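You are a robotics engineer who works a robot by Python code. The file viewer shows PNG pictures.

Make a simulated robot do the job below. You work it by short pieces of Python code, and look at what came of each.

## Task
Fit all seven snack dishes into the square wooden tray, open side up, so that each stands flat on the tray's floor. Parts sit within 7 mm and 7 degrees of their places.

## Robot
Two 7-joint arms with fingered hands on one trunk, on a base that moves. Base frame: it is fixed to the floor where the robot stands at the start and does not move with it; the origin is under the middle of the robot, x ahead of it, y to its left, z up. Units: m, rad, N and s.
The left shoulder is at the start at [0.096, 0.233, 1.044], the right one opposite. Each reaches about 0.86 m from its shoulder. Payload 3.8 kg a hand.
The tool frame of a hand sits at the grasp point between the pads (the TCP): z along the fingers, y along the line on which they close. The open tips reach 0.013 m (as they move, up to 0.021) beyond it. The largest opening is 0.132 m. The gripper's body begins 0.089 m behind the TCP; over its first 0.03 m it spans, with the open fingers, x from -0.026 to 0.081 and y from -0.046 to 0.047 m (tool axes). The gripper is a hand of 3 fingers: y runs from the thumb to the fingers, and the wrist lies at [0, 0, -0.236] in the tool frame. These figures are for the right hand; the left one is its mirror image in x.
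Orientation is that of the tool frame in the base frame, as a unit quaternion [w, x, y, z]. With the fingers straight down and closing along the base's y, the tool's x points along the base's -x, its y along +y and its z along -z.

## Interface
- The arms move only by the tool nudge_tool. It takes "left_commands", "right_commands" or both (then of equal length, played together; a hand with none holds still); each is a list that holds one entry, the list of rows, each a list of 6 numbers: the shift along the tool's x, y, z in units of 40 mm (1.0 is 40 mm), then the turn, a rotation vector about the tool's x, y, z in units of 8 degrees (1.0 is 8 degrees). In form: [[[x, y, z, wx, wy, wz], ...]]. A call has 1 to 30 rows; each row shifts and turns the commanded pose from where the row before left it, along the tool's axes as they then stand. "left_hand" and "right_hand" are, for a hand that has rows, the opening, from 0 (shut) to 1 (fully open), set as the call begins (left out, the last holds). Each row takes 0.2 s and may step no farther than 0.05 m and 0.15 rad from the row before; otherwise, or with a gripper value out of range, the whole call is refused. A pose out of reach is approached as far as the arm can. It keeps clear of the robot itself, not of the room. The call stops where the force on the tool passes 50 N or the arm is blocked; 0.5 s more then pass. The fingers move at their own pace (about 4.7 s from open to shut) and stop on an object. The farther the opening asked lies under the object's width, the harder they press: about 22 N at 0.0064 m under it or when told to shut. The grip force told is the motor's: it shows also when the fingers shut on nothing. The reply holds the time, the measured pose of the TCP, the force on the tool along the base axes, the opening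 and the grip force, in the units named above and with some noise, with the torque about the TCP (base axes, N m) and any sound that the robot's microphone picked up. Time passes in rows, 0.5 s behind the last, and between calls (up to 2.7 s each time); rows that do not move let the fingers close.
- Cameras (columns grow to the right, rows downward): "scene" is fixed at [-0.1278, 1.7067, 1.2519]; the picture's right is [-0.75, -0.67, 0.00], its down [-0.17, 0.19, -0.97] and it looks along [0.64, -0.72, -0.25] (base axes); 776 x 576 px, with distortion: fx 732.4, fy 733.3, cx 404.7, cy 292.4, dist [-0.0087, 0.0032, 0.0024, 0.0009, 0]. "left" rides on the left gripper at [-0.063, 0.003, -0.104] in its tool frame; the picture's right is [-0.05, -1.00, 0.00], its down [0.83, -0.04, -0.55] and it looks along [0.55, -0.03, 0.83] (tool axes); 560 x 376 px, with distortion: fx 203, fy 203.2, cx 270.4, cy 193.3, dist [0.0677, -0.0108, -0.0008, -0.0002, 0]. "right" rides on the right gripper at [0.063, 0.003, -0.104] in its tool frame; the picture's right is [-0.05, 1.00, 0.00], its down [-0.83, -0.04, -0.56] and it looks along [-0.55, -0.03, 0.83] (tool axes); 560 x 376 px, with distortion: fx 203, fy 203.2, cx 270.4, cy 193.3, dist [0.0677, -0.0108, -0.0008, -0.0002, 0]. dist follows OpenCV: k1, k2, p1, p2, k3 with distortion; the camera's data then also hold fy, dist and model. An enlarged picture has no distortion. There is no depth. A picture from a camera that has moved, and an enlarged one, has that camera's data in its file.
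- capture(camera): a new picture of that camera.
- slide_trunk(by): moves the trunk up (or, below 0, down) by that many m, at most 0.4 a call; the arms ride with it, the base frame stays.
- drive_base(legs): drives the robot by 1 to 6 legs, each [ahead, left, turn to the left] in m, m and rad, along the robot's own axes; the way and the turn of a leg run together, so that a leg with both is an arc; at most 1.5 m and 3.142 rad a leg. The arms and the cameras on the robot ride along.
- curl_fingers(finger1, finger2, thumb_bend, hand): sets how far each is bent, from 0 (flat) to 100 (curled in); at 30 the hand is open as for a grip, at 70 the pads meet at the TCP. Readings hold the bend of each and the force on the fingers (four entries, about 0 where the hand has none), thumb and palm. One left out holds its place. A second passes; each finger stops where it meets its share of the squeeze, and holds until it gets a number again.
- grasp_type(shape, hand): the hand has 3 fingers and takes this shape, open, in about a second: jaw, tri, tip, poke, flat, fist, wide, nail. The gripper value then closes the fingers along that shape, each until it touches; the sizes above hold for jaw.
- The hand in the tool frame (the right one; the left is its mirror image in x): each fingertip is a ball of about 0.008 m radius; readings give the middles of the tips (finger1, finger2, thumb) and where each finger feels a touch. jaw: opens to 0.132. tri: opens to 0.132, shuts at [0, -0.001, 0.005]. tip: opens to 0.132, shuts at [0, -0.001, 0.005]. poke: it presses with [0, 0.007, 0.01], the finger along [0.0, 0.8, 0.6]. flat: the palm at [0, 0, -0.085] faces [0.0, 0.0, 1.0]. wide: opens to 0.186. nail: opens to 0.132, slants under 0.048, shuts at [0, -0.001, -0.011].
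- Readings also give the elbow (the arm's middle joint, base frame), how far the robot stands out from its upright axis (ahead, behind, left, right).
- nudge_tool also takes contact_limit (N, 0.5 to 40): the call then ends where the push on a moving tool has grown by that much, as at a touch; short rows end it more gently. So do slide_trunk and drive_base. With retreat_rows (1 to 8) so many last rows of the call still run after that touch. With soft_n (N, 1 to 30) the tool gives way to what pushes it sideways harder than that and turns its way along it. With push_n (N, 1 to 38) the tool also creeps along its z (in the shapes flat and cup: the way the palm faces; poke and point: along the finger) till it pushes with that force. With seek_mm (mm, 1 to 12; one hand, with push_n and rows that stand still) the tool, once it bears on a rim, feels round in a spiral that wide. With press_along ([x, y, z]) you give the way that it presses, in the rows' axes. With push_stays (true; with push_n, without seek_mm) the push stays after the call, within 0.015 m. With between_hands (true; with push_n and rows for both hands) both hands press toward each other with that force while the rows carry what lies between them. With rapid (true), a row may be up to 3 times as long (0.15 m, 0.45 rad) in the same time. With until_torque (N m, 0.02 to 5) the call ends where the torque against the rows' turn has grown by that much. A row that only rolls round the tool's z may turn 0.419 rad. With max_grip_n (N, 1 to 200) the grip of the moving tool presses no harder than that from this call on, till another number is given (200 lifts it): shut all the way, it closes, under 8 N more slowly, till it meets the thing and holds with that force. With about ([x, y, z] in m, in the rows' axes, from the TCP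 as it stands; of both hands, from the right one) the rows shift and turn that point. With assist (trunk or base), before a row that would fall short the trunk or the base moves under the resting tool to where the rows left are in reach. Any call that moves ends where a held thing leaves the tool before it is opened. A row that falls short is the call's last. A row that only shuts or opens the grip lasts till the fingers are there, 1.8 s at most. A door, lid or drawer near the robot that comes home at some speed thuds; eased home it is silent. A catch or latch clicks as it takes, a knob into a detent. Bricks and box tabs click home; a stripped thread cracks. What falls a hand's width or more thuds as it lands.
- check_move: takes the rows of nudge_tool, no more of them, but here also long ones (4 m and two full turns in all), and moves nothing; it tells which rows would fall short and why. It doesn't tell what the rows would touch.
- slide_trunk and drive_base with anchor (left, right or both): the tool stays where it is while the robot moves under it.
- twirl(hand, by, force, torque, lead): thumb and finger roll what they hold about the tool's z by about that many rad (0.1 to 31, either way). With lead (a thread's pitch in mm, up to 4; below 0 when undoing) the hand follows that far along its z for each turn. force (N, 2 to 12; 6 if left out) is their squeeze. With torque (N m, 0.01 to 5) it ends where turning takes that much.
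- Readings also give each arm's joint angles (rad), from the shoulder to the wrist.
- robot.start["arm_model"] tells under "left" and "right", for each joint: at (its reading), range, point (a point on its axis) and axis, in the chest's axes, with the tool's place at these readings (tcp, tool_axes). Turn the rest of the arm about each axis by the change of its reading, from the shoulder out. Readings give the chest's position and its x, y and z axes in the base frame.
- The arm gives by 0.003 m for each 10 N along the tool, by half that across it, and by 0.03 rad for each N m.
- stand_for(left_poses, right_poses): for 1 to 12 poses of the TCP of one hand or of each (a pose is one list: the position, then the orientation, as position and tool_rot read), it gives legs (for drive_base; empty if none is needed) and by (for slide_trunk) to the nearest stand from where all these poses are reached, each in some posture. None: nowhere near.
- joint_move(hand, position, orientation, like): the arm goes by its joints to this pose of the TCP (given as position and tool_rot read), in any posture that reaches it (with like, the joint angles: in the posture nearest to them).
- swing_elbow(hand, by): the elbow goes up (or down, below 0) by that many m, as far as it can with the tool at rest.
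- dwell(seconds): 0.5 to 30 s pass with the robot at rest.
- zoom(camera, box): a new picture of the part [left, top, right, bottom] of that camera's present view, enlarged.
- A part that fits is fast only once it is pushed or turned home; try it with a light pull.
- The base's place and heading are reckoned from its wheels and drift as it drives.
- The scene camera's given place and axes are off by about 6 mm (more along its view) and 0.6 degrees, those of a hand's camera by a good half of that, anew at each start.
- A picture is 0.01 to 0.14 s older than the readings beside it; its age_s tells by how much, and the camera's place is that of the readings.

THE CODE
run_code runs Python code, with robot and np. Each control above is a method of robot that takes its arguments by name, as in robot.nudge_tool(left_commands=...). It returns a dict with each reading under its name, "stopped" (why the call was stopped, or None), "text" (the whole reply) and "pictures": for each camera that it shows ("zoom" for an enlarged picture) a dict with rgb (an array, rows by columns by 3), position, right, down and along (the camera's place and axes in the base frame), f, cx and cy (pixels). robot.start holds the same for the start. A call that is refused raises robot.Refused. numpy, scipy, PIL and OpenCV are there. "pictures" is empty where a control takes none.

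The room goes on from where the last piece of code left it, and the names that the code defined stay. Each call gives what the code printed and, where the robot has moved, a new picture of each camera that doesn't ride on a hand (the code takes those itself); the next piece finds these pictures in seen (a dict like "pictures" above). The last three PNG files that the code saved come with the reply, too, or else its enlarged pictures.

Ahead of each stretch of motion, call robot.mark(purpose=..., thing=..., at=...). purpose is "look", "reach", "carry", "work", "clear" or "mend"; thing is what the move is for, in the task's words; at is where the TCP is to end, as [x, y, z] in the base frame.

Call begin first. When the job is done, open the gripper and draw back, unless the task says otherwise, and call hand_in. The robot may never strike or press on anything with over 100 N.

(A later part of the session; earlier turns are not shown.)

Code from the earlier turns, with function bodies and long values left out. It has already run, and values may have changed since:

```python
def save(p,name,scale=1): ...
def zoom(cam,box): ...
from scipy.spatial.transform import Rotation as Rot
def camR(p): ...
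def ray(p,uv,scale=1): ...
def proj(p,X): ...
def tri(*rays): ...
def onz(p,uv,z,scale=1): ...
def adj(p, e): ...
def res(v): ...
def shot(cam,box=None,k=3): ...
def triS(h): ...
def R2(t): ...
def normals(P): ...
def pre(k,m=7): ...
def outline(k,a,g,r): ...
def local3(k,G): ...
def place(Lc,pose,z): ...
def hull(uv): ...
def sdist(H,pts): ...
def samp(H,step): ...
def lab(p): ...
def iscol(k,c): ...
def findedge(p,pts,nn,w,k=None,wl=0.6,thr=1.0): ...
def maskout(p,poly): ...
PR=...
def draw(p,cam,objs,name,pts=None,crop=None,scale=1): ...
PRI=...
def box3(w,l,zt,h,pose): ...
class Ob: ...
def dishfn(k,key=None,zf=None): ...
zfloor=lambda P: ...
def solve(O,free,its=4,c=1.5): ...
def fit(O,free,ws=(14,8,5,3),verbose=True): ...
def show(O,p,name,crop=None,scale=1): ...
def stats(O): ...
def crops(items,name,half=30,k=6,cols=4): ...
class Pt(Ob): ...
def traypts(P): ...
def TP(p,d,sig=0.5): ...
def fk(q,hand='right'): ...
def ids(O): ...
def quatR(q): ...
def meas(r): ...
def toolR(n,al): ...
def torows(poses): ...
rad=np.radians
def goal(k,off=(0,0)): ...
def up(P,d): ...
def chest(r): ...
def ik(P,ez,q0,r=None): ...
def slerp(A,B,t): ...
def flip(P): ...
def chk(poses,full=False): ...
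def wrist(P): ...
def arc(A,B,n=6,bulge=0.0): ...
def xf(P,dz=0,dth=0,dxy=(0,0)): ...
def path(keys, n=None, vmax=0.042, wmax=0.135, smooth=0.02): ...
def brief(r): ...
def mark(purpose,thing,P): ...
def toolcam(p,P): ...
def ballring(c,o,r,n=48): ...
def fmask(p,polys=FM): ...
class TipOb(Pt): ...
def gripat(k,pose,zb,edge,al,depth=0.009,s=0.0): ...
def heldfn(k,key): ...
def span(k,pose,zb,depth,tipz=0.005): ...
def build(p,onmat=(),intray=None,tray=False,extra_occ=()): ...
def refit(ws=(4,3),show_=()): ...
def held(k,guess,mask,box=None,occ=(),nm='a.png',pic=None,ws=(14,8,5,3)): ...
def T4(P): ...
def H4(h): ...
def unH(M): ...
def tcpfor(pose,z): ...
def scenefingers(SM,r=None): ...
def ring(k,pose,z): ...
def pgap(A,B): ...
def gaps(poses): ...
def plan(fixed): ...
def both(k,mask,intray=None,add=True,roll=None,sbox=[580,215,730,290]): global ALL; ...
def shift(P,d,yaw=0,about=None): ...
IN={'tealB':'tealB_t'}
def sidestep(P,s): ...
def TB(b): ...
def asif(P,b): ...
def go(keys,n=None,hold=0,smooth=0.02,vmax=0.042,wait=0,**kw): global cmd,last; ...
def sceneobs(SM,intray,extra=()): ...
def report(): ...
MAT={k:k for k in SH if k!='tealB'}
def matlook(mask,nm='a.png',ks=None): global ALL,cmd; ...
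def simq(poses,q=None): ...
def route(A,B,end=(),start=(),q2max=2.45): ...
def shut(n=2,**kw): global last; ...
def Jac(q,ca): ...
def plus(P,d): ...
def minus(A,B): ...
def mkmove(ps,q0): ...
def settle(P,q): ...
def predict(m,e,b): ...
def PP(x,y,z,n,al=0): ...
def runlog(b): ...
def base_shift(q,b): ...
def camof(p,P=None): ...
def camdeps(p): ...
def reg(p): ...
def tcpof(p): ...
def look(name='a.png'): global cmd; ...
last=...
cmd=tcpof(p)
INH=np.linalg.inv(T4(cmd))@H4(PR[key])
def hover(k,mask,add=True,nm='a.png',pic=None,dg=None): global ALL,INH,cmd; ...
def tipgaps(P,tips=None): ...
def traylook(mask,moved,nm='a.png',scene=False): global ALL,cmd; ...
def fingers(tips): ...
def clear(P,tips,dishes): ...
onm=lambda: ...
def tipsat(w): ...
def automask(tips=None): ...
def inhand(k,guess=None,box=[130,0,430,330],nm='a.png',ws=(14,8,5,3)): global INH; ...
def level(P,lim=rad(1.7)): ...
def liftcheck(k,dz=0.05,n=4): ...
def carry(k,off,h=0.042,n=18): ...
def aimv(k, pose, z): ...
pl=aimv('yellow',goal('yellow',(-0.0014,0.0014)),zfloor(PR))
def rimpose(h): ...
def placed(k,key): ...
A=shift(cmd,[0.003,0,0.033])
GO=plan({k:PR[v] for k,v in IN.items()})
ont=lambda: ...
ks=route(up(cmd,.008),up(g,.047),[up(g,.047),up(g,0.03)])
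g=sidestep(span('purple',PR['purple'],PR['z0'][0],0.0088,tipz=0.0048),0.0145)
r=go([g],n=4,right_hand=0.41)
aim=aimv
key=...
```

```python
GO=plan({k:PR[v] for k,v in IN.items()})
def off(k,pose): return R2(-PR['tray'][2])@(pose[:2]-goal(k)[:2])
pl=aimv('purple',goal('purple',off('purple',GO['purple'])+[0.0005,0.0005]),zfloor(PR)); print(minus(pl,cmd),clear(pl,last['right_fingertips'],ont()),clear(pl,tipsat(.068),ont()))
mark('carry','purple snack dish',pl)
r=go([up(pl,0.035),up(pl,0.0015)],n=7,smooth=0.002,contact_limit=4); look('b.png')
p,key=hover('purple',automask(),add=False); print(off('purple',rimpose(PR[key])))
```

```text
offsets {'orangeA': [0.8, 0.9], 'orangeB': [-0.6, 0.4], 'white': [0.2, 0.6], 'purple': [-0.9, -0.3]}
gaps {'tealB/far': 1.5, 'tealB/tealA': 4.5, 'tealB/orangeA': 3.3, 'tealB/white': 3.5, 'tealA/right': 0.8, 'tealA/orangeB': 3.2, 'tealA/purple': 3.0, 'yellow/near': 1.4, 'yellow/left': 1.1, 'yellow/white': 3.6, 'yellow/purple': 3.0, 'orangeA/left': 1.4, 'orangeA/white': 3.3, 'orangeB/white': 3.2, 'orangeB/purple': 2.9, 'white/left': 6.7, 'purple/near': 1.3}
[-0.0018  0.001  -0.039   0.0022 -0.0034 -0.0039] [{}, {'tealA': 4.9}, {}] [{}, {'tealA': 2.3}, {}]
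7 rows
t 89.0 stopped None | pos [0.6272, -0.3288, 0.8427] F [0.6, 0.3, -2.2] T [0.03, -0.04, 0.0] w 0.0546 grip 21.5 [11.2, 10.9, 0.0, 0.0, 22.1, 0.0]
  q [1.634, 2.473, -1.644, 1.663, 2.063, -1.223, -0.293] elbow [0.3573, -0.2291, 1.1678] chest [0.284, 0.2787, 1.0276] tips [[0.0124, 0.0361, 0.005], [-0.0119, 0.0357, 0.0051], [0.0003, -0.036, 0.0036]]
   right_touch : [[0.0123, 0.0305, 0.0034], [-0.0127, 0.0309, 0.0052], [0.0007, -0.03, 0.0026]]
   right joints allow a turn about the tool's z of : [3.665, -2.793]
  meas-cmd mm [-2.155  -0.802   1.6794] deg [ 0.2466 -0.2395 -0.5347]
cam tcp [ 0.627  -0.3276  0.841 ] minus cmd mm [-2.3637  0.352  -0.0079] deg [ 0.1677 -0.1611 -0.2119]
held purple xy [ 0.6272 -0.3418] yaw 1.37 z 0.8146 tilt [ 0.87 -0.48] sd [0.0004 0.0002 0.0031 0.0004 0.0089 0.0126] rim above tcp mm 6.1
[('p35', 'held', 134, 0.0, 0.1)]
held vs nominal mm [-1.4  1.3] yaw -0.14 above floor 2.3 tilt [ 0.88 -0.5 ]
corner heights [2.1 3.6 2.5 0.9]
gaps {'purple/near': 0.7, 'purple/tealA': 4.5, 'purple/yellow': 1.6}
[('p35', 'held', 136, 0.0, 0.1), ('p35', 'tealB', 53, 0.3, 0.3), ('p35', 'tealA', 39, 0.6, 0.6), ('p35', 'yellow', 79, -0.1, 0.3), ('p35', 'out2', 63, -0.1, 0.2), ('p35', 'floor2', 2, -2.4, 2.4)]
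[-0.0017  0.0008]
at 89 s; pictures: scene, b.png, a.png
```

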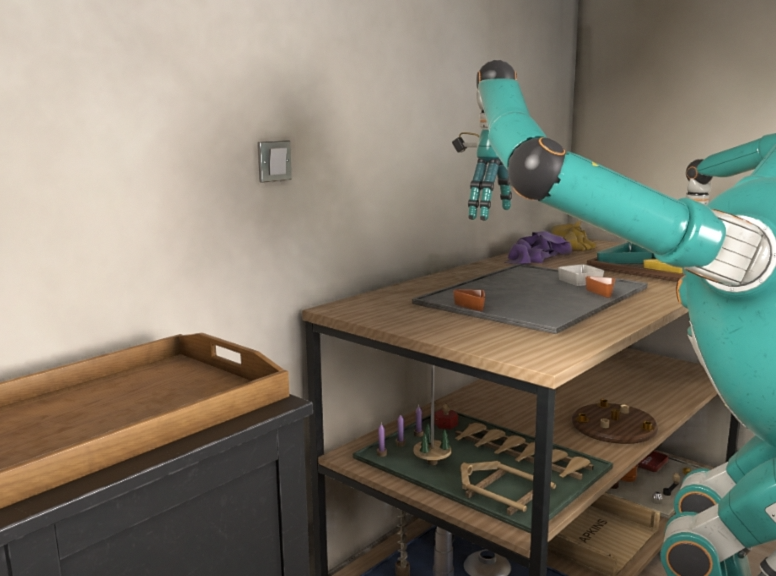

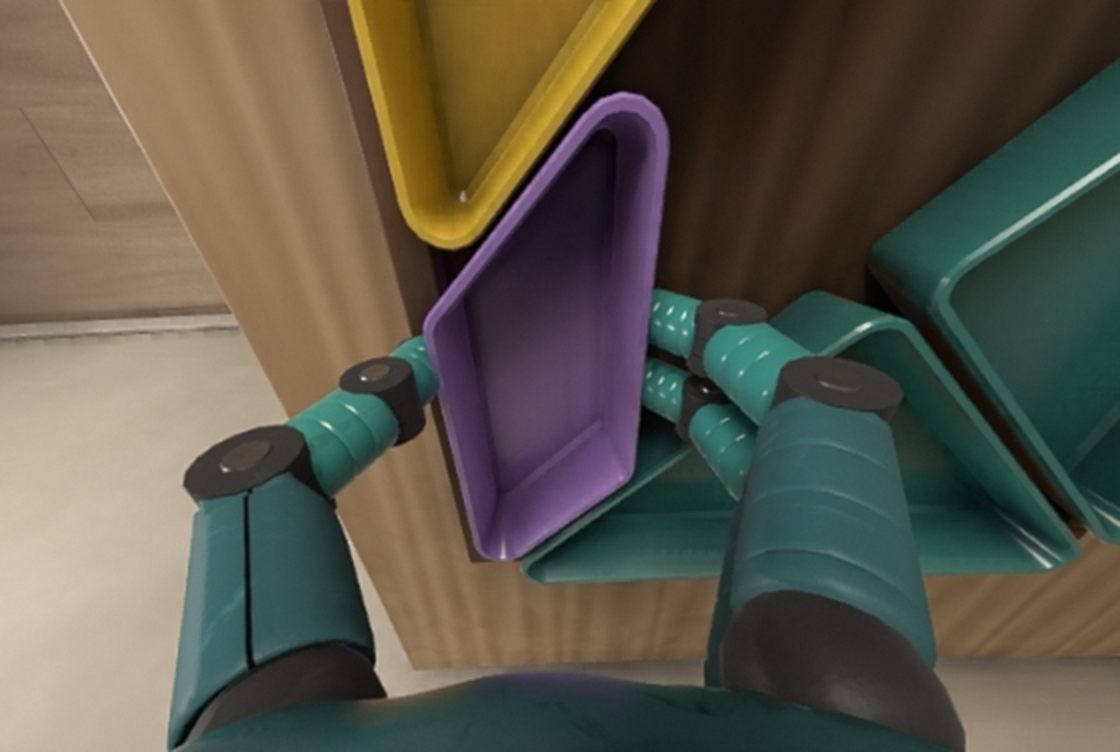

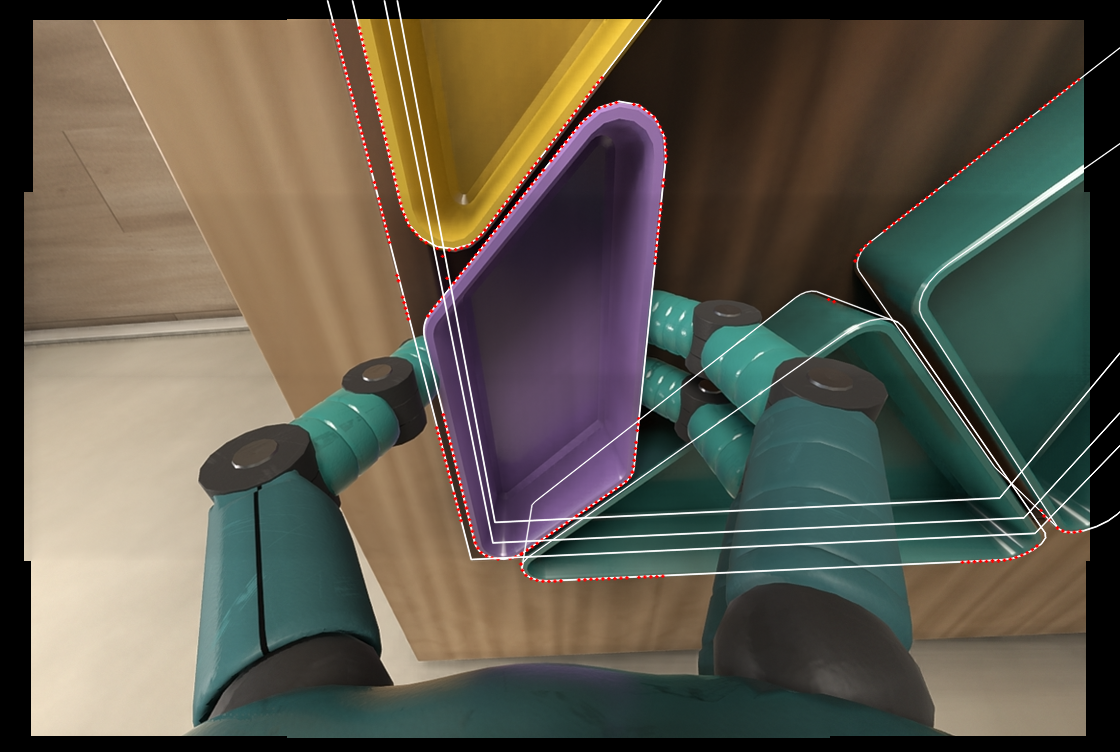

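```python
pl=aimv('purple',goal('purple',(-0.0013,-0.0005)),zfloor(PR)); print(minus(pl,cmd))
r=go([up(pl,0.0012),up(pl,-0.0008)],n=2,hold=2,smooth=0.0005,contact_limit=6); look('b.png')
p,key=hover('purple',automask(),add=False); print(off('purple',rimpose(PR[key])))
assert PR[key][3]-zfloor(PR)<0.001
placed('purple',key)
A=up(cmd,0.036); mark('clear','purple snack dish',A)
r=go([A],n=3,wait=2,right_hand=0.38); look('b.png')
p=traylook(automask(),['purple','yellow','tealA'])
GO=plan({k:PR[v] for k,v in IN.items()})
```

```text
[ 0.0004 -0.0013 -0.0023 -0.0034  0.0036  0.0025]
4 rows
t 90.0 stopped None | pos [0.6272, -0.3299, 0.8388] F [0.0, 0.4, -1.2] T [0.04, 0.0, -0.04] w 0.0546 grip 22.1 [11.1, 10.9, 0.1, 0.0, 22.1, 0.0]
  q [1.634, 2.468, -1.651, 1.662, 2.063, -1.215, -0.293] elbow [0.3576, -0.2292, 1.1642] chest [0.2839, 0.2787, 1.0276] tips [[0.0124, 0.0361, 0.005], [-0.0119, 0.0357, 0.0051], [0.0003, -0.036, 0.0036]]
   left_mean force : [-0.05, 0.42, 0.14]
   right_mean force : [0.48, -0.24, -1.07]
   right_touch : [[0.0118, 0.0311, 0.0038], [-0.0119, 0.0309, 0.0052], [-0.0008, -0.0307, 0.0031]]
   right joints allow a turn about the tool's z of : [3.665, -2.793]
  meas-cmd mm [-1.4557 -1.2659  0.746 ] deg [ 0.2465 -0.2397 -0.4683]
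cam tcp [ 0.629  -0.3288  0.8384] minus cmd mm [ 0.3472 -0.1981  0.2963] deg [ 0.2252 -0.1326 -0.0937]
held purple xy [ 0.6292 -0.3433] yaw 1.38 z 0.8122 tilt [ 0.03 -0.43] sd [0.0004 0.0002 0.0031 0.0004 0.0093 0.0131] rim above tcp mm 6.3
[('p36', 'held', 136, 0.0, 0.1)]
held vs nominal mm [-0.8  0.5] yaw -0.12 above floor -0.0 tilt [ 0.05 -0.41]
corner heights [ 0.1  0.2 -0.2 -0.2]
gaps {'purple/near': 1.3, 'purple/tealA': 3.6, 'purple/yellow': 2.6}
[('p36', 'held', 134, 0.0, 0.1), ('p36', 'tealB', 48, 0.1, 0.1), ('p36', 'tealA', 50, 0.3, 0.5), ('p36', 'yellow', 74, -0.1, 0.3), ('p36', 'out2', 65, 0.0, 0.2), ('p36', 'floor2', 5, -2.2, 2.2), ('p36', 'out3', 1, -1.1, 1.1)]
[-0.0011  0.0004]
6 rows
t 92.4 stopped None | pos [0.6282, -0.3282, 0.8754] F [-0.4, -0.7, -0.6] T [-0.02, -0.04, 0.01] w 0.0705 grip 0.0 [0.1, 0.1, 0.1, 0.0, 0.1, 0.0]
  q [1.616, 2.496, -1.55, 1.635, 2.08, -1.316, -0.3] elbow [0.353, -0.2234, 1.1729] chest [0.2839, 0.2788, 1.0276] tips [[0.0126, 0.0428, 0.0045], [-0.0119, 0.0425, 0.0046], [0.0003, -0.0437, 0.0036]]
   right joints allow a turn about the tool's z of : [3.665, -2.793]
  meas-cmd mm [-0.7135 -0.3948  0.7328] deg [-0.0097 -0.0865 -0.3851]
cam tcp [ 0.63   -0.3274  0.8759] minus cmd mm [1.0815 0.4021 1.2275] deg [-0.0737 -0.082  -0.0885]
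G [0.065  0.0013 0.0108 0.0051 0.007  0.0325] +- [0.0002 0.0001 0.0001 0.0001 0.0002 0.0001]
z0 [0.8093] +- [0.0011]
Eright [ 0.0001  0.0028 -0.0041 -0.0004  0.0045  0.0089] +- [0.0002 0.0006 0.001  0.0005 0.0006 0.0007]
tray [ 0.7265 -0.3077  0.0263] +- [0.0003 0.0003 0.0012]
T [0.2573 0.2827 0.8249 0.0123 0.0208] +- [0.0003 0.0003 0.0011 0.0002 0.0005]
B2 [-0.0006 -0.0012  0.0052] +- [0.0003 0.0005 0.0008]
p37 [-0.0004 -0.0002  0.0001  0.0002 -0.0002 -0.0003] +- [0.0003 0.0003 0.0003 0.0008 0.0007 0.0007]
[('p37', 'tealB', 77, 0.1, 0.1), ('p37', 'tealA', 46, 0.0, 0.1), ('p37', 'yellow', 64, -0.1, 0.2), ('p37', 'purple', 143, 0.0, 0.1), ('p37', 'out2', 80, 0.2, 0.4), ('p37', 'floor2', 4, -1.3, 1.3), ('p37', 'out3', 5, -1.1, 1.1)]
tealB off mm [ 0.8 -0.1] deg 0.04
tealA off mm [-1.5 -1.6] deg 0.08
yellow off mm [-0.6  1. ] deg 0.26
purple off mm [-1.   0.8] deg -0.13
{'tealB/far': 1.4, 'tealB/tealA': 5.2, 'tealA/right': 0.6, 'tealA/purple': 3.9, 'yellow/near': 1.6, 'yellow/left': 1.1, 'yellow/purple': 2.2, 'purple/near': 1.2}
offsets {'orangeA': [0.8, 1.0], 'orangeB': [-0.5, 0.4], 'white': [0.2, 0.6]}
gaps {'tealB/far': 1.4, 'tealB/tealA': 5.2, 'tealB/orangeA': 3.3, 'tealB/white': 3.5, 'tealA/right': 0.6, 'tealA/purple': 3.9, 'tealA/orangeB': 3.2, 'yellow/near': 1.6, 'yellow/left': 1.1, 'yellow/purple': 2.2, 'yellow/white': 3.5, 'purple/near': 1.2, 'purple/orangeB': 2.9, 'orangeA/left': 1.4, 'orangeA/white': 3.3, 'orangeB/white': 3.2, 'white/left': 6.8}
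at 92 s; pictures: scene, b.png, a.png
```

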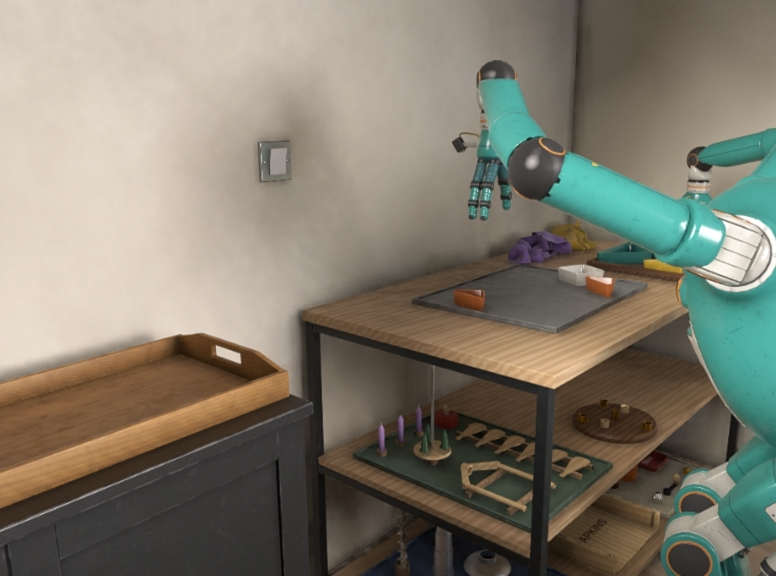

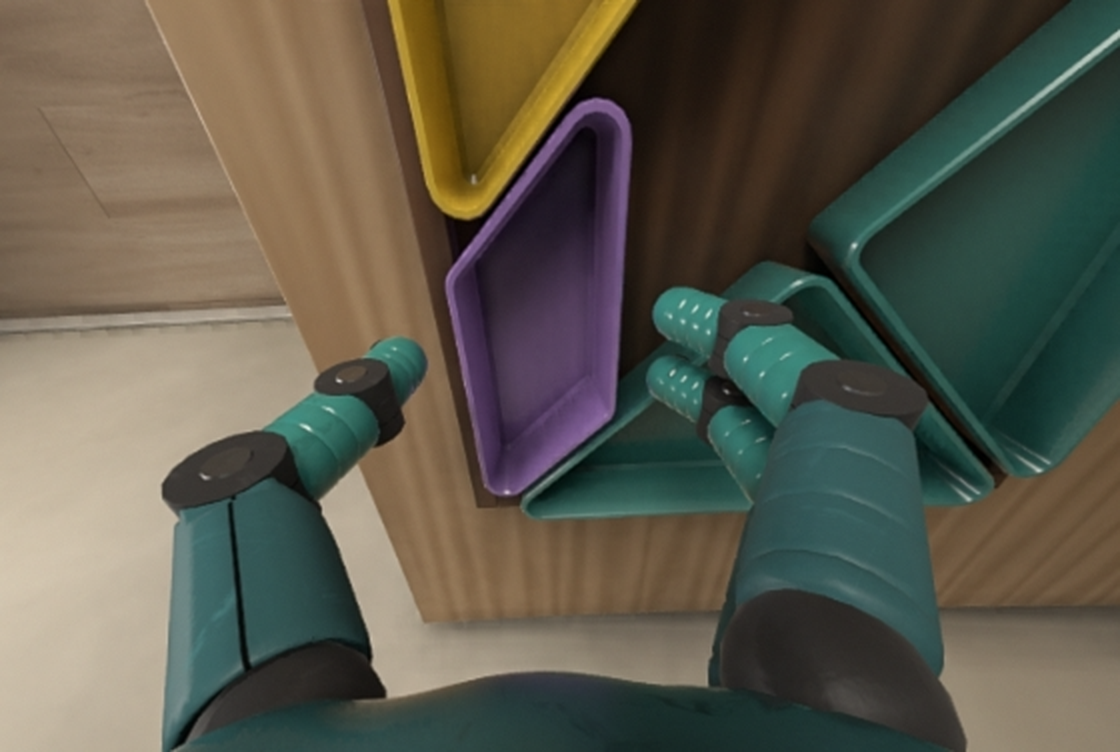

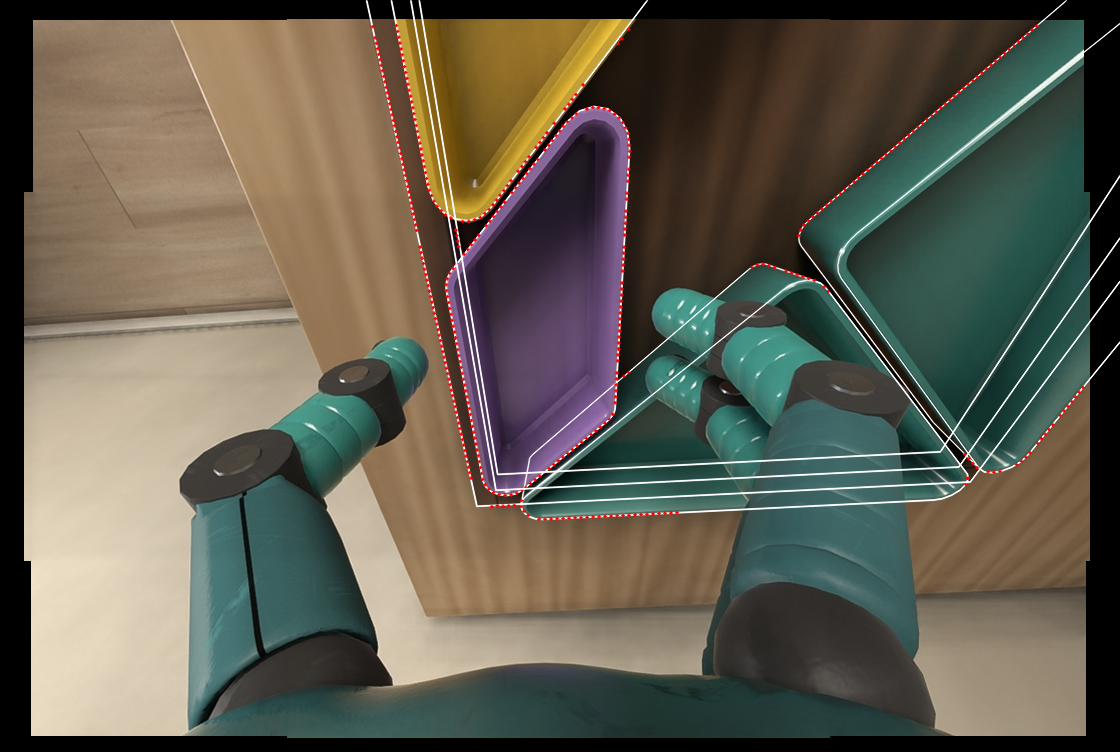

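```python
gp=lambda pose,z:gripat('orangeB',pose,z,2,rad(7),0.016,s=-0.012)
g=gp(PR['orangeB'],PR['z0'][0]); pl=gp(GO['orangeB'],zfloor(PR))
print(clear(g,tipsat(.018),onm()),clear(up(g,.016),tipsat(.018),onm()),clear(pl,tipsat(.02),ont()))
ks=route(up(cmd,.008),up(g,.052),[up(g,.052),up(g,0.037)])
print(chk([cmd]+ks+[g,up(g,.055),up(pl,.055),pl]))
mark('reach','small orange snack dish',g)
r=go(ks,smooth=0.015,right_hand=0.115); look('b.png'); p=matlook(automask(),nm='a.png',ks=['orangeB','B2']); print(minus(gp(PR['orangeB'],PR['z0'][0]),cmd))
save(zoom('scene',[420,220,550,330]),'c.png',1.5)
```

```text
[{'orangeB': 8.7}, {'orangeB': 8.7}, {'orangeB': 5.3}] [{'orangeB': 6.7}, {'orangeB': 6.7}, {'orangeB': 10.9}] [{}, {}, {'purple': 11.4}]
curve 0 0 q min [ 1.49  0.59 -1.55  0.94  1.55 -1.79 -0.3 ] max [ 2.07  2.5  -0.82  2.04  2.08 -1.31  2.  ]
every row is in reach
22 rows
t 97.3 stopped None | pos [0.8603, 0.3844, 0.8653] F [0.2, -0.5, -0.2] T [-0.03, -0.01, 0.0] w 0.0217 grip 0.1 [0.0, 0.0, 0.0, 0.0, 0.0, 0.1]
  q [2.054, 0.602, -1.058, 0.956, 1.548, -1.73, 1.981] elbow [0.7068, 0.1237, 1.0423] chest [0.2832, 0.2789, 1.0273] tips [[0.0121, 0.0199, 0.0048], [-0.0116, 0.0189, 0.0058], [-0.0002, -0.0202, 0.0038]]
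   right joints allow a turn about the tool's z of : [1.047, -4.887]
  meas-cmd mm [-1.0191 -2.5621 -2.3587] deg [ 0.0061  0.0538 -0.0323]
cam tcp [0.8577 0.3863 0.8648] minus cmd mm [-3.6028 -0.679  -2.8639] deg [-0.1205  0.0952  0.2647]
G [0.065  0.0013 0.0108 0.0051 0.007  0.0325] +- [0.0001 0.0001 0.0001 0.0001 0.0002 0.0001]
z0 [0.8101] +- [0.0014]
Eright [ 0.0001  0.0033 -0.0048 -0.0004  0.0044  0.0089] +- [0.0002 0.0008 0.0012 0.0005 0.0006 0.0007]
tray [ 0.7265 -0.3078  0.0263] +- [0.0003 0.0003 0.0011]
T [0.2574 0.2827 0.8257 0.0123 0.0208] +- [0.0003 0.0003 0.0014 0.0002 0.0005]
p38 [ 0.0002 -0.0001  0.0003  0.0001 -0.0001  0.0002] +- [0.0004 0.0004 0.0004 0.0008 0.0007 0.0007]
orangeB [0.8424 0.4063 1.4397] +- [0.0005 0.0004 0.0045]
B2 [-0.0005 -0.0011  0.0049] +- [0.0003 0.0005 0.0007]
[('p38', 'orangeB', 64, 0.1, 0.1), ('p38', 'white', 19, 0.1, 0.1)]
[ 0.0033  0.0012 -0.033   0.002  -0.0016 -0.0035]
at 97 s; pictures: scene, b.png, a.png, c.png
```

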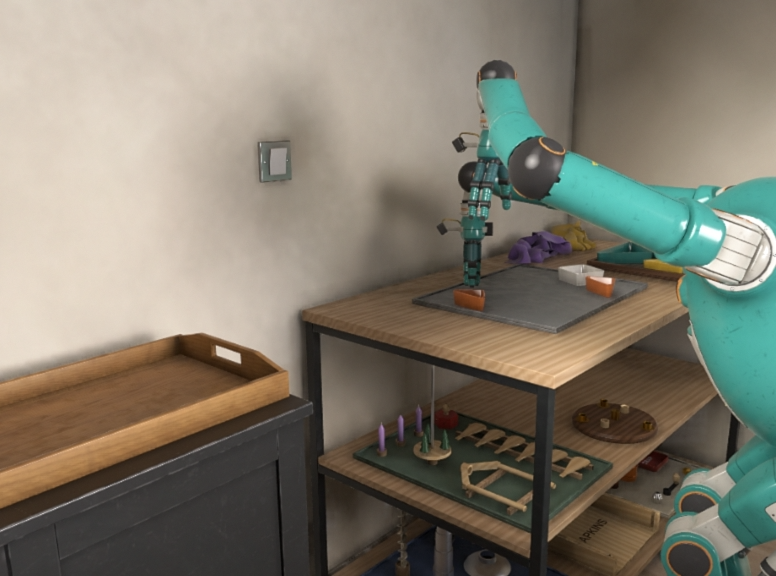

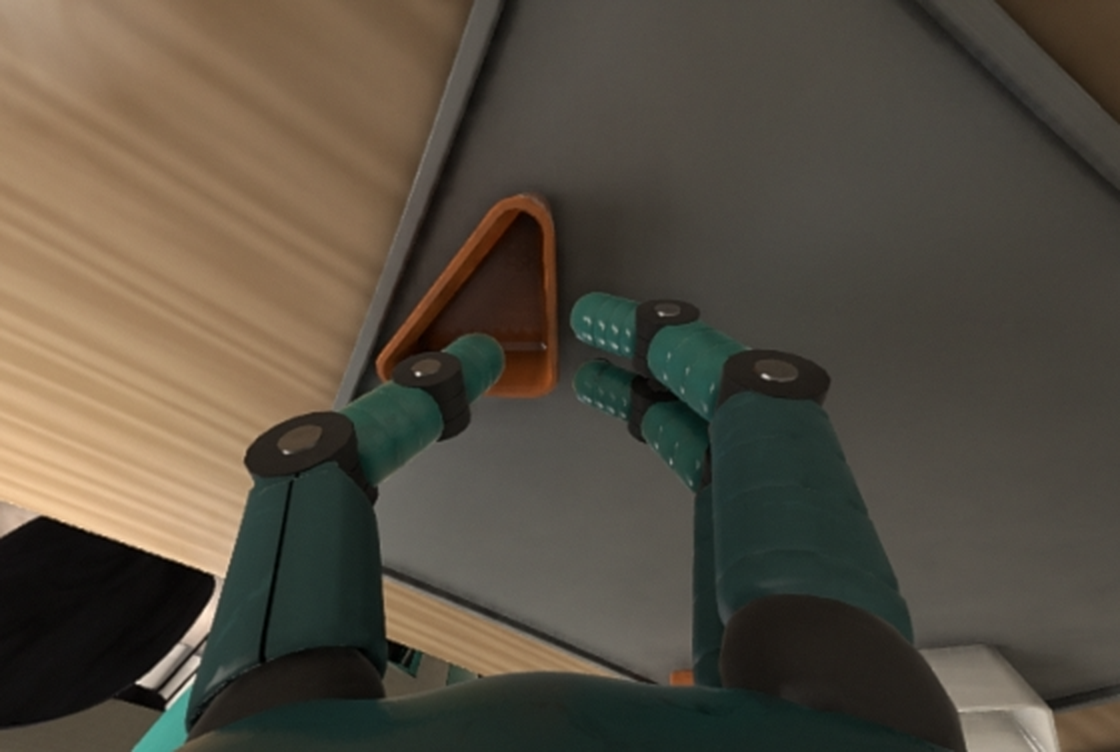

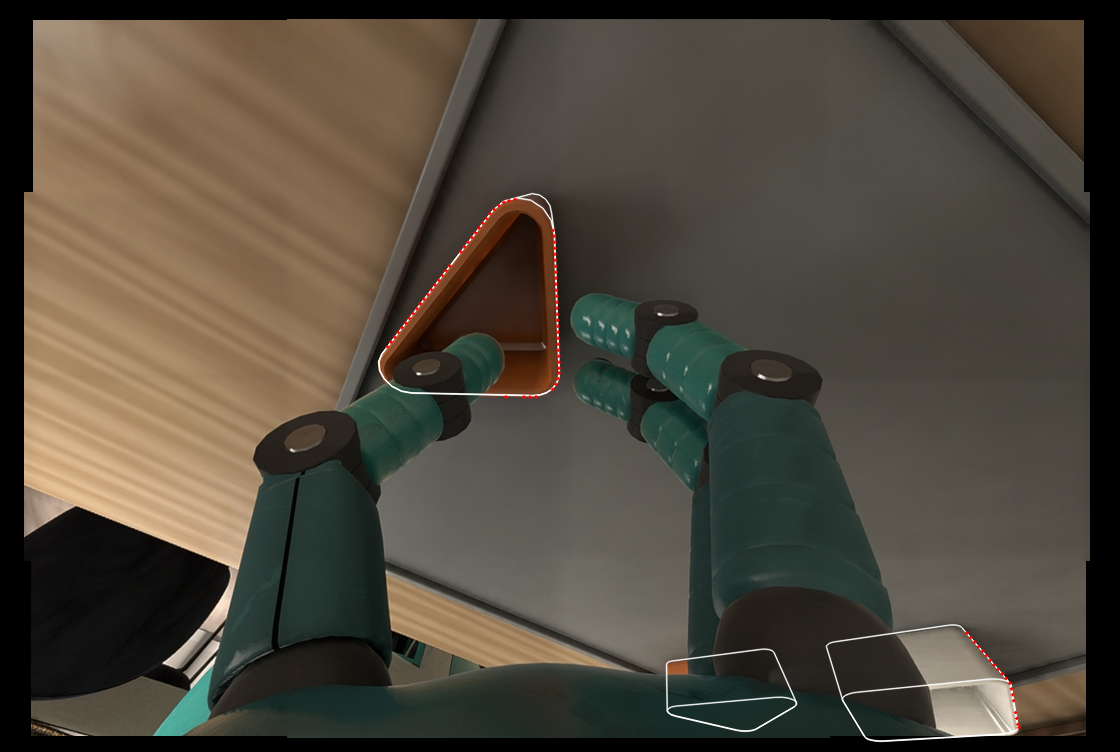

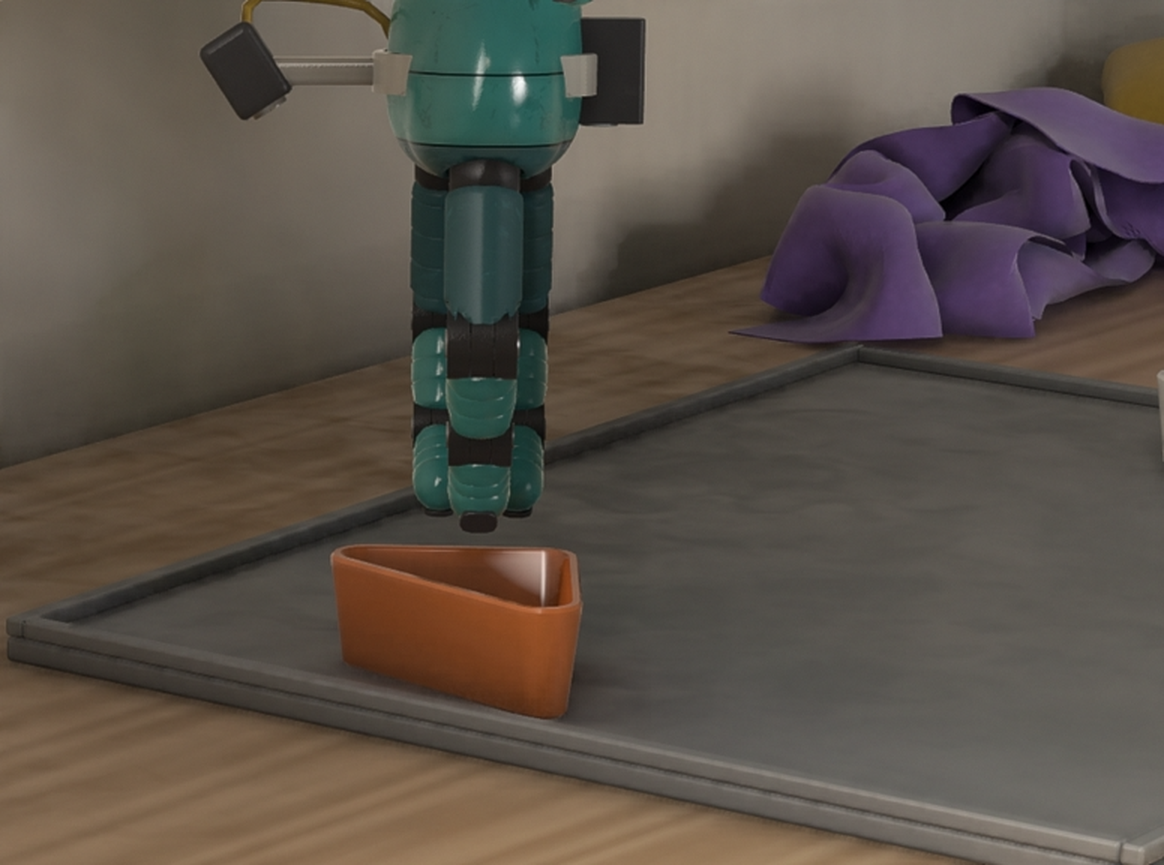

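```python
PRI['z0']=(np.array([0.8090]),np.array([0.0002])); refit(ws=(3,)); cmd=tcpof(p)
def inhand2(k,sbox,guess=None,ws=(10,6,4,3)):
    # in-hand pose from the hand camera and the scene camera together
    global INH,cmd
    p,o,key=held(k,unH(T4(cmd)@INH) if guess is None else guess,automask(),[130,0,430,330],nm=None,ws=ws)
    SM=shot('scene',sbox,6); SM['old']=True; scenefingers(SM)
    os_=Ob(SM,heldfn(k,key),[key,'G'],k,name='held',occ=[dishfn(kk,v) for kk,v in MAT.items() if kk!=k])
    sd=fit([o,os_],[key,p['id']],ws=ws,verbose=False); h=PR[key]; stats([o,os_]); show([o],p,'a.png'); show([os_],SM,'c.png',scale=1.5)
    cmd=tcpof(p); I=np.linalg.inv(T4(cmd))@H4(h); D_=I@np.linalg.inv(INH); INH=I
    print('both: above mat',round((h[3]-PR['z0'][0])*1000,1),'tilt',np.degrees(h[4:]).round(2),'sd',np.degrees(sd[key][4:]).round(2),'slip mm',(D_[:3,3]*1000).round(2),'deg',np.degrees(Rot.from_matrix(D_[:3,:3]).as_rotvec()).round(2))
    return h
g=gp(PR['orangeB'],PR['z0'][0]); mark('reach','small orange snack dish',g)
r=go([(g[0]+[0,0,0.024]+0.001*g[1][:,1],g[1]),g],n=5,smooth=0.003,right_hand=0.09); look('b.png')
assert r['stopped'] is None and np.linalg.norm(r['right_wrist_force'])<3
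INH=np.linalg.inv(T4(cmd))@H4(np.r_[PR['orangeB'],PR['z0'][0],0,0])
shut(); look('b.png'); SB=[410,235,539,331]; inhand2('orangeB',SB)
mark('carry','small orange snack dish',pl)
r=go([up(cmd,0.02)],n=3); look('b.png'); inhand2('orangeB',SB)
```

```text
G [0.065  0.0013 0.0108 0.0051 0.007  0.0325] +- [0.0001 0.0001 0.0001 0.0001 0.0002 0.0001]
z0 [0.809] +- [0.0002]
Eright [ 0.0001  0.0027 -0.0039 -0.0004  0.0045  0.0087] +- [0.0002 0.0002 0.0003 0.0005 0.0006 0.0007]
tray [ 0.7265 -0.3078  0.0265] +- [0.0003 0.0003 0.0011]
T [0.2574 0.2827 0.8246 0.0123 0.0207] +- [0.0003 0.0003 0.0003 0.0002 0.0005]
5 rows
t 98.8 stopped None | pos [0.8639, 0.3876, 0.8309] F [0.7, -0.5, 0.2] T [-0.02, 0.0, -0.02] w 0.0156 grip 0.0 [0.1, 0.0, 0.0, 0.0, 0.0, 0.0]
  q [2.005, 0.579, -1.065, 0.939, 1.517, -1.681, 1.962] elbow [0.7051, 0.1258, 1.0243] chest [0.2832, 0.2789, 1.0273] tips [[0.012, 0.0157, 0.0061], [-0.012, 0.0169, 0.0058], [-0.0002, -0.0183, 0.0043]]
   right joints allow a turn about the tool's z of : [1.047, -4.887]
  meas-cmd mm [2.756  0.35   0.5014] deg [ 0.006   0.0538 -0.1581]
cam tcp [0.8633 0.3892 0.8306] minus cmd mm [2.174  1.9086 0.1906] deg [-0.0809  0.1072  0.1859]
t 99.9 stopped None | pos [0.864, 0.3875, 0.8308] F [0.2, -1.1, 0.1] T [-0.03, -0.03, 0.03] w 0.0 grip 22.0 [9.1, 8.5, 0.0, 0.0, 17.5, 0.0]
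  q [2.005, 0.581, -1.065, 0.941, 1.517, -1.681, 1.962] elbow [0.7051, 0.1258, 1.0243] chest [0.2833, 0.279, 1.0273] tips [[0.0116, 0.0059, 0.0047], [-0.0122, 0.0065, 0.0053], [-0.0004, -0.0083, 0.0042]]
   left_mean force : [-0.01, 0.01, 0.01]
   right_mean force : [0.19, -0.3, 0.05]
   right_touch : [[0.0111, 0.0008, 0.005], [-0.0119, 0.0013, 0.0044], [-0.0001, -0.0031, 0.0032]]
   right joints allow a turn about the tool's z of : [1.047, -4.887]
cam tcp [0.8634 0.3892 0.8305] minus cmd mm [ 0.0384 -0.0005 -0.1221] deg [-0.0104 -0.0259 -0.0174]
held orangeB xy [0.8417 0.4082] yaw 83.24 z 0.81 tilt [0.02 0.3 ] sd [0.0013 0.0012 0.0089 0.0014 0.0406 0.0335] rim above tcp mm 12.1
[('p39', 'held', 46, 0.0, 0.1)]
[('p39', 'held', 41, -0.1, 0.4), ('scene', 'held', 46, 0.1, 0.2)]
both: above mat 1.2 tilt [-0.53 -0.69] sd [0.93 0.43] slip mm [ 1.7  -1.42 -1.8 ] deg [-0.82  0.15 -0.3 ]
3 rows
t 100.9 stopped None | pos [0.8645, 0.3857, 0.8501] F [-0.3, -0.5, -0.3] T [0.01, -0.01, -0.03] w 0.0 grip 21.7 [10.3, 9.5, 0.1, 0.1, 19.5, 0.0]
  q [2.051, 0.597, -1.094, 0.939, 1.562, -1.695, 1.967] elbow [0.7054, 0.1277, 1.0369] chest [0.2845, 0.2813, 1.0273] tips [[0.0116, 0.0059, 0.0047], [-0.0122, 0.0065, 0.0053], [-0.0005, -0.0091, 0.003]]
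   right_touch : [[0.0112, 0.0003, 0.005], [-0.0127, 0.0008, 0.0054], [-0.0008, -0.0025, 0.0029]]
   right joints allow a turn about the tool's z of : [1.047, -4.887]
  meas-cmd mm [ 0.6865 -3.8907 -0.138 ] deg [ 0.1275 -0.1265 -0.3293]
cam tcp [0.8625 0.3892 0.8509] minus cmd mm [-1.3056 -0.3807  0.669 ] deg [-0.0116 -0.147  -0.0601]
held orangeB xy [0.8411 0.4094] yaw 83.45 z 0.832 tilt [2.76 0.58] sd [0.0016 0.001  0.0088 0.0016 0.0332 0.0446] rim above tcp mm 13.5
[('p40', 'held', 47, -0.0, 0.1)]
[('p40', 'held', 43, -0.1, 0.3), ('scene', 'held', 54, 0.1, 0.2)]
both: above mat 21.1 tilt [-0.66 -0.44] sd [0.92 0.43] slip mm [-0.22  0.19  0.46] deg [ 0.15 -0.44 -0.29]
at 101 s; pictures: scene, b.png, a.png, c.png
```

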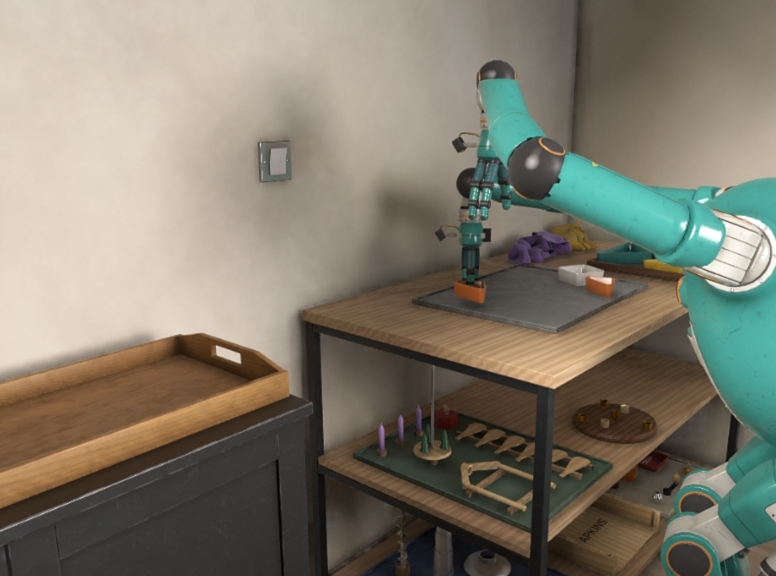

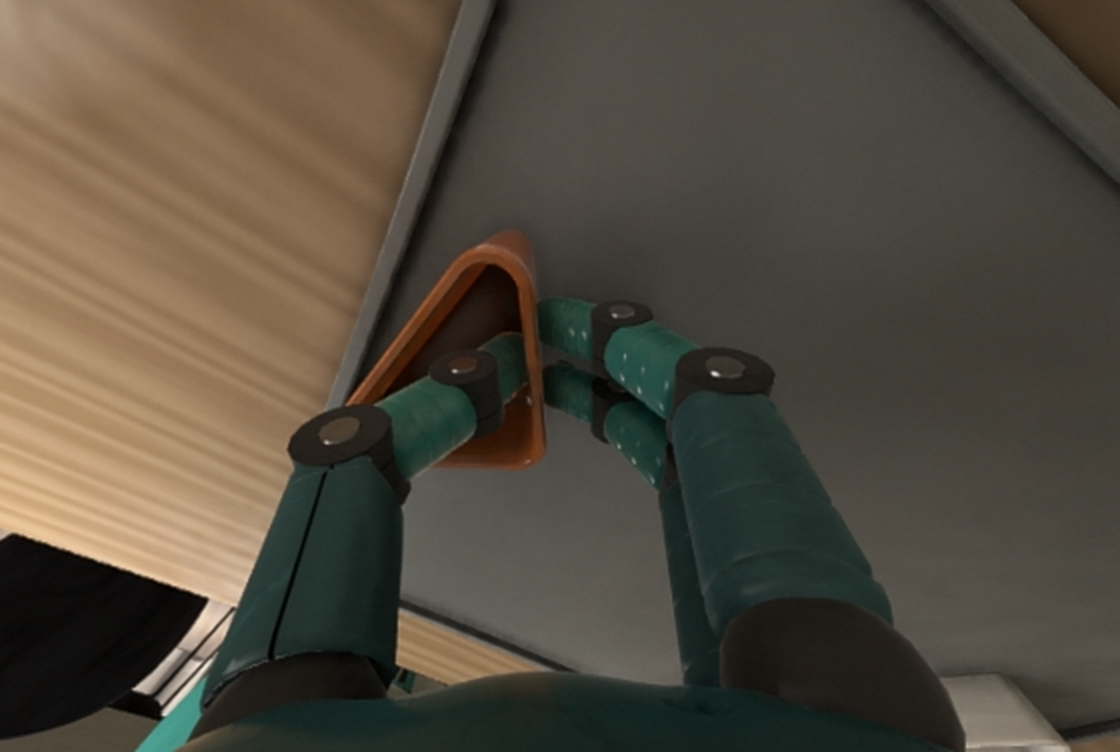

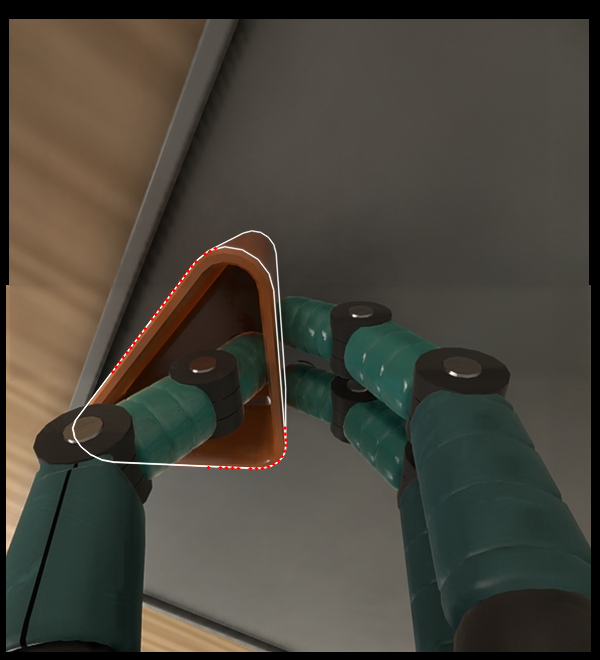

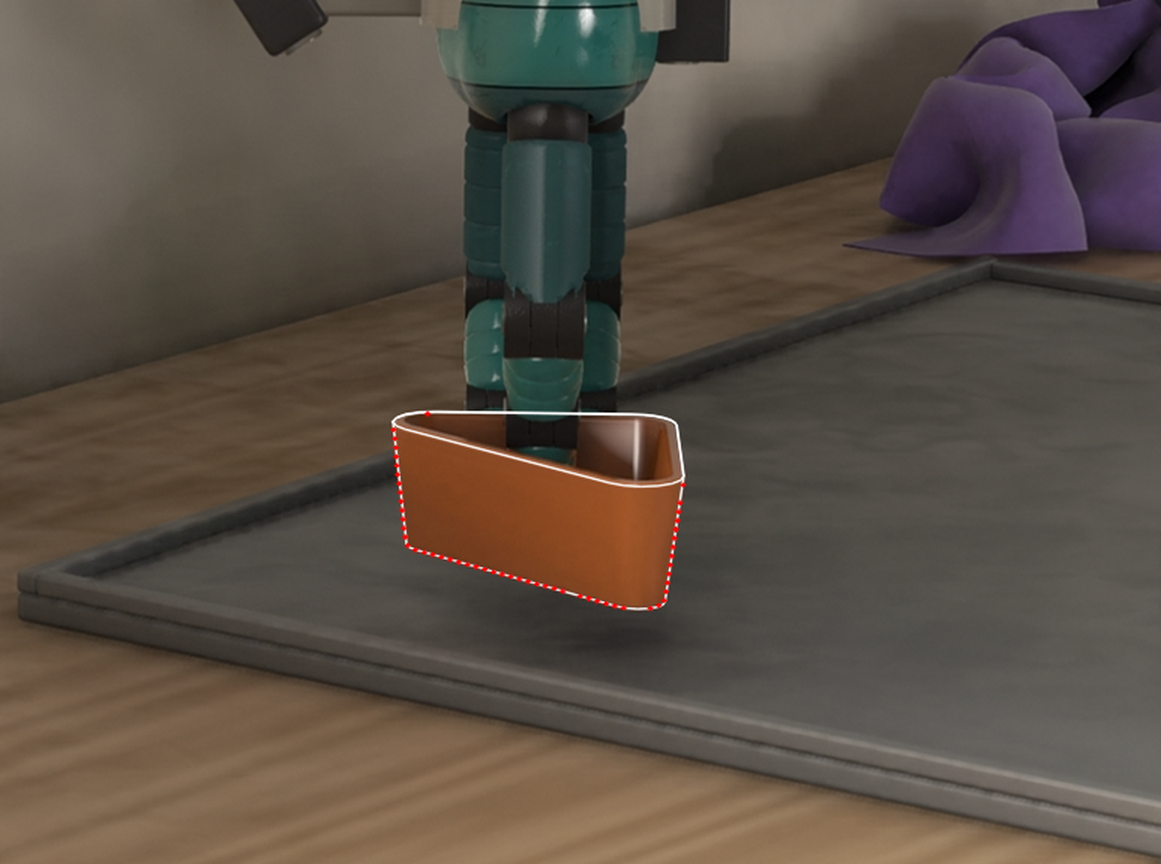

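```python
PRIOR=[None]
def held(k,guess,mask,box=None,occ=(),nm='a.png',pic=None,ws=(14,8,5,3)):
    p=pic or fmask(reg(shot('right',box,2)),mask); key='h'+p['id']; PR[key]=np.array(guess,float)
    if PRIOR[0] is not None: PRI[key]=(PR[key].copy(),np.array([.003,.003,.02,.002,PRIOR[0],PRIOR[0]]))
    o=Ob(p,heldfn(k,key),[key,'G'],k,name='held',occ=occ); sd=fit([o],[key],ws=ws,verbose=False)
    h=PR[key]; print('held',k,'xy',h[:2],'yaw',np.degrees(h[2]).round(2),'z',h[3].round(4),'tilt',np.degrees(h[4:]).round(2),'sd',sd[key],'rim above tcp mm',round((h[3]+PR['G'][5]-tcpof(p)[0][2])*1000,1)); stats([o])
    if nm: show([o],p,nm)
    return p,o,key
MAT.pop('orangeB'); aim=lambda k,pose,z:tcpfor(pose,z); PRIOR[0]=rad(0.3)
def carry(k,off,h=0.043,n=18,rise=0.008):
    pl=aim(k,goal(k,off),zfloor(PR)); A=up(cmd,rise)
    ks=route(A,up(pl,.06),[up(pl,.06),up(pl,h)],start=[A] if rise>0.015 else []); print(chk([cmd]+ks+[pl]),simq(path([cmd]+ks+[pl]))[-1].round(2))
    r=go(ks,n=n,smooth=0.012); look('b.png'); return r
I0=INH.copy()
carry('orangeB',(-0.0005,0.0005),rise=0.036,n=21)
p,key=hover('orangeB',automask()); print(INH@np.linalg.inv(I0))
```

```text
curve 0 0 q min [ 1.45  0.6  -1.28  0.94  1.56 -1.84 -0.83] max [ 2.08  2.28 -0.85  1.83  1.97 -1.42  1.97]
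every row is in reach [ 1.43  2.24 -1.37  1.63  1.96 -1.29 -0.81]
22 rows
t 106.0 stopped None | pos [0.695, -0.2853, 0.8762] F [0.2, 0.0, -0.7] T [0.03, 0.0, 0.04] w 0.0 grip 21.8 [10.2, 9.7, 0.0, 0.1, 19.7, 0.0]
  q [1.461, 2.278, -1.283, 1.604, 1.967, -1.433, -0.819] elbow [0.4283, -0.2237, 1.1637] chest [0.2846, 0.2813, 1.027] tips [[0.0116, 0.0059, 0.0047], [-0.0122, 0.0065, 0.0053], [-0.0005, -0.0091, 0.003]]
   right_touch : [[0.0111, 0.0008, 0.0048], [-0.0116, 0.0009, 0.0044], [-0.0001, -0.0029, 0.0039]]
   right joints allow a turn about the tool's z of : [4.189, -2.094]
  meas-cmd mm [-3.1378 -0.0126  0.7747] deg [-0.0891  0.1896 -0.3771]
cam tcp [ 0.6982 -0.284   0.8766] minus cmd mm [0.0948 1.2511 1.2082] deg [-0.0071  0.2144  0.047 ]
held orangeB xy [ 0.6829 -0.3077] yaw -177.89 z 0.8567 tilt [-0.04  0.32] sd [0.0002 0.0003 0.0062 0.0004 0.0051 0.0049] rim above tcp mm 12.6
[('p41', 'held', 60, -0.0, 0.2)]
G [0.0651 0.0013 0.0108 0.0052 0.007  0.0325] +- [0.0001 0.0001 0.0001 0.0001 0.0002 0.0001]
z0 [0.809] +- [0.0002]
Eright [ 0.0001  0.0027 -0.004  -0.0002  0.0047  0.0086] +- [0.0002 0.0002 0.0003 0.0005 0.0005 0.0007]
tray [ 0.7265 -0.3078  0.027 ] +- [0.0003 0.0003 0.0011]
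T [0.2575 0.2826 0.8247 0.0123 0.0208] +- [0.0003 0.0003 0.0003 0.0002 0.0005]
B2 [-0.0006 -0.001   0.0048] +- [0.0003 0.0004 0.0007]
p41 [-0.0006 -0.0004 -0.0001  0.0004 -0.0005  0.0005] +- [0.0003 0.0003 0.0002 0.0007 0.0007 0.0006]
held vs nominal mm [-1.1  1.2] yaw 0.58 above floor 44.3 tilt [-0.04  0.32]
corner heights [44.3 44.3 44.1]
gaps {'orangeB/tealA': 3.8, 'orangeB/purple': 1.7}
[('p41', 'held', 57, -0.0, 0.2), ('p41', 'tealB', 87, 0.2, 0.3), ('p41', 'tealA', 57, 0.1, 0.2), ('p41', 'yellow', 87, -0.2, 0.6), ('p41', 'purple', 86, 0.2, 0.3), ('p41', 'in0', 7, 1.6, 1.6), ('p41', 'out0', 12, -0.1, 0.1), ('p41', 'floor0', 6, 0.4, 0.4), ('p41', 'out1', 50, 0.4, 0.4), ('p41', 'floor1', 47, -0.2, 0.4), ('p41', 'out2', 43, -0.4, 0.4), ('p41', 'floor2', 1, -0.9, 0.9), ('p41', 'out3', 2, -1.3, 1.3)]
[[ 0.9999  0.0109 -0.0009 -0.0002]
 [-0.0109  0.9999 -0.0015 -0.0003]
 [ 0.0009  0.0015  1.     -0.    ]
 [ 0.      0.      0.      1.    ]]
at 106 s; pictures: scene, b.png, a.png
```

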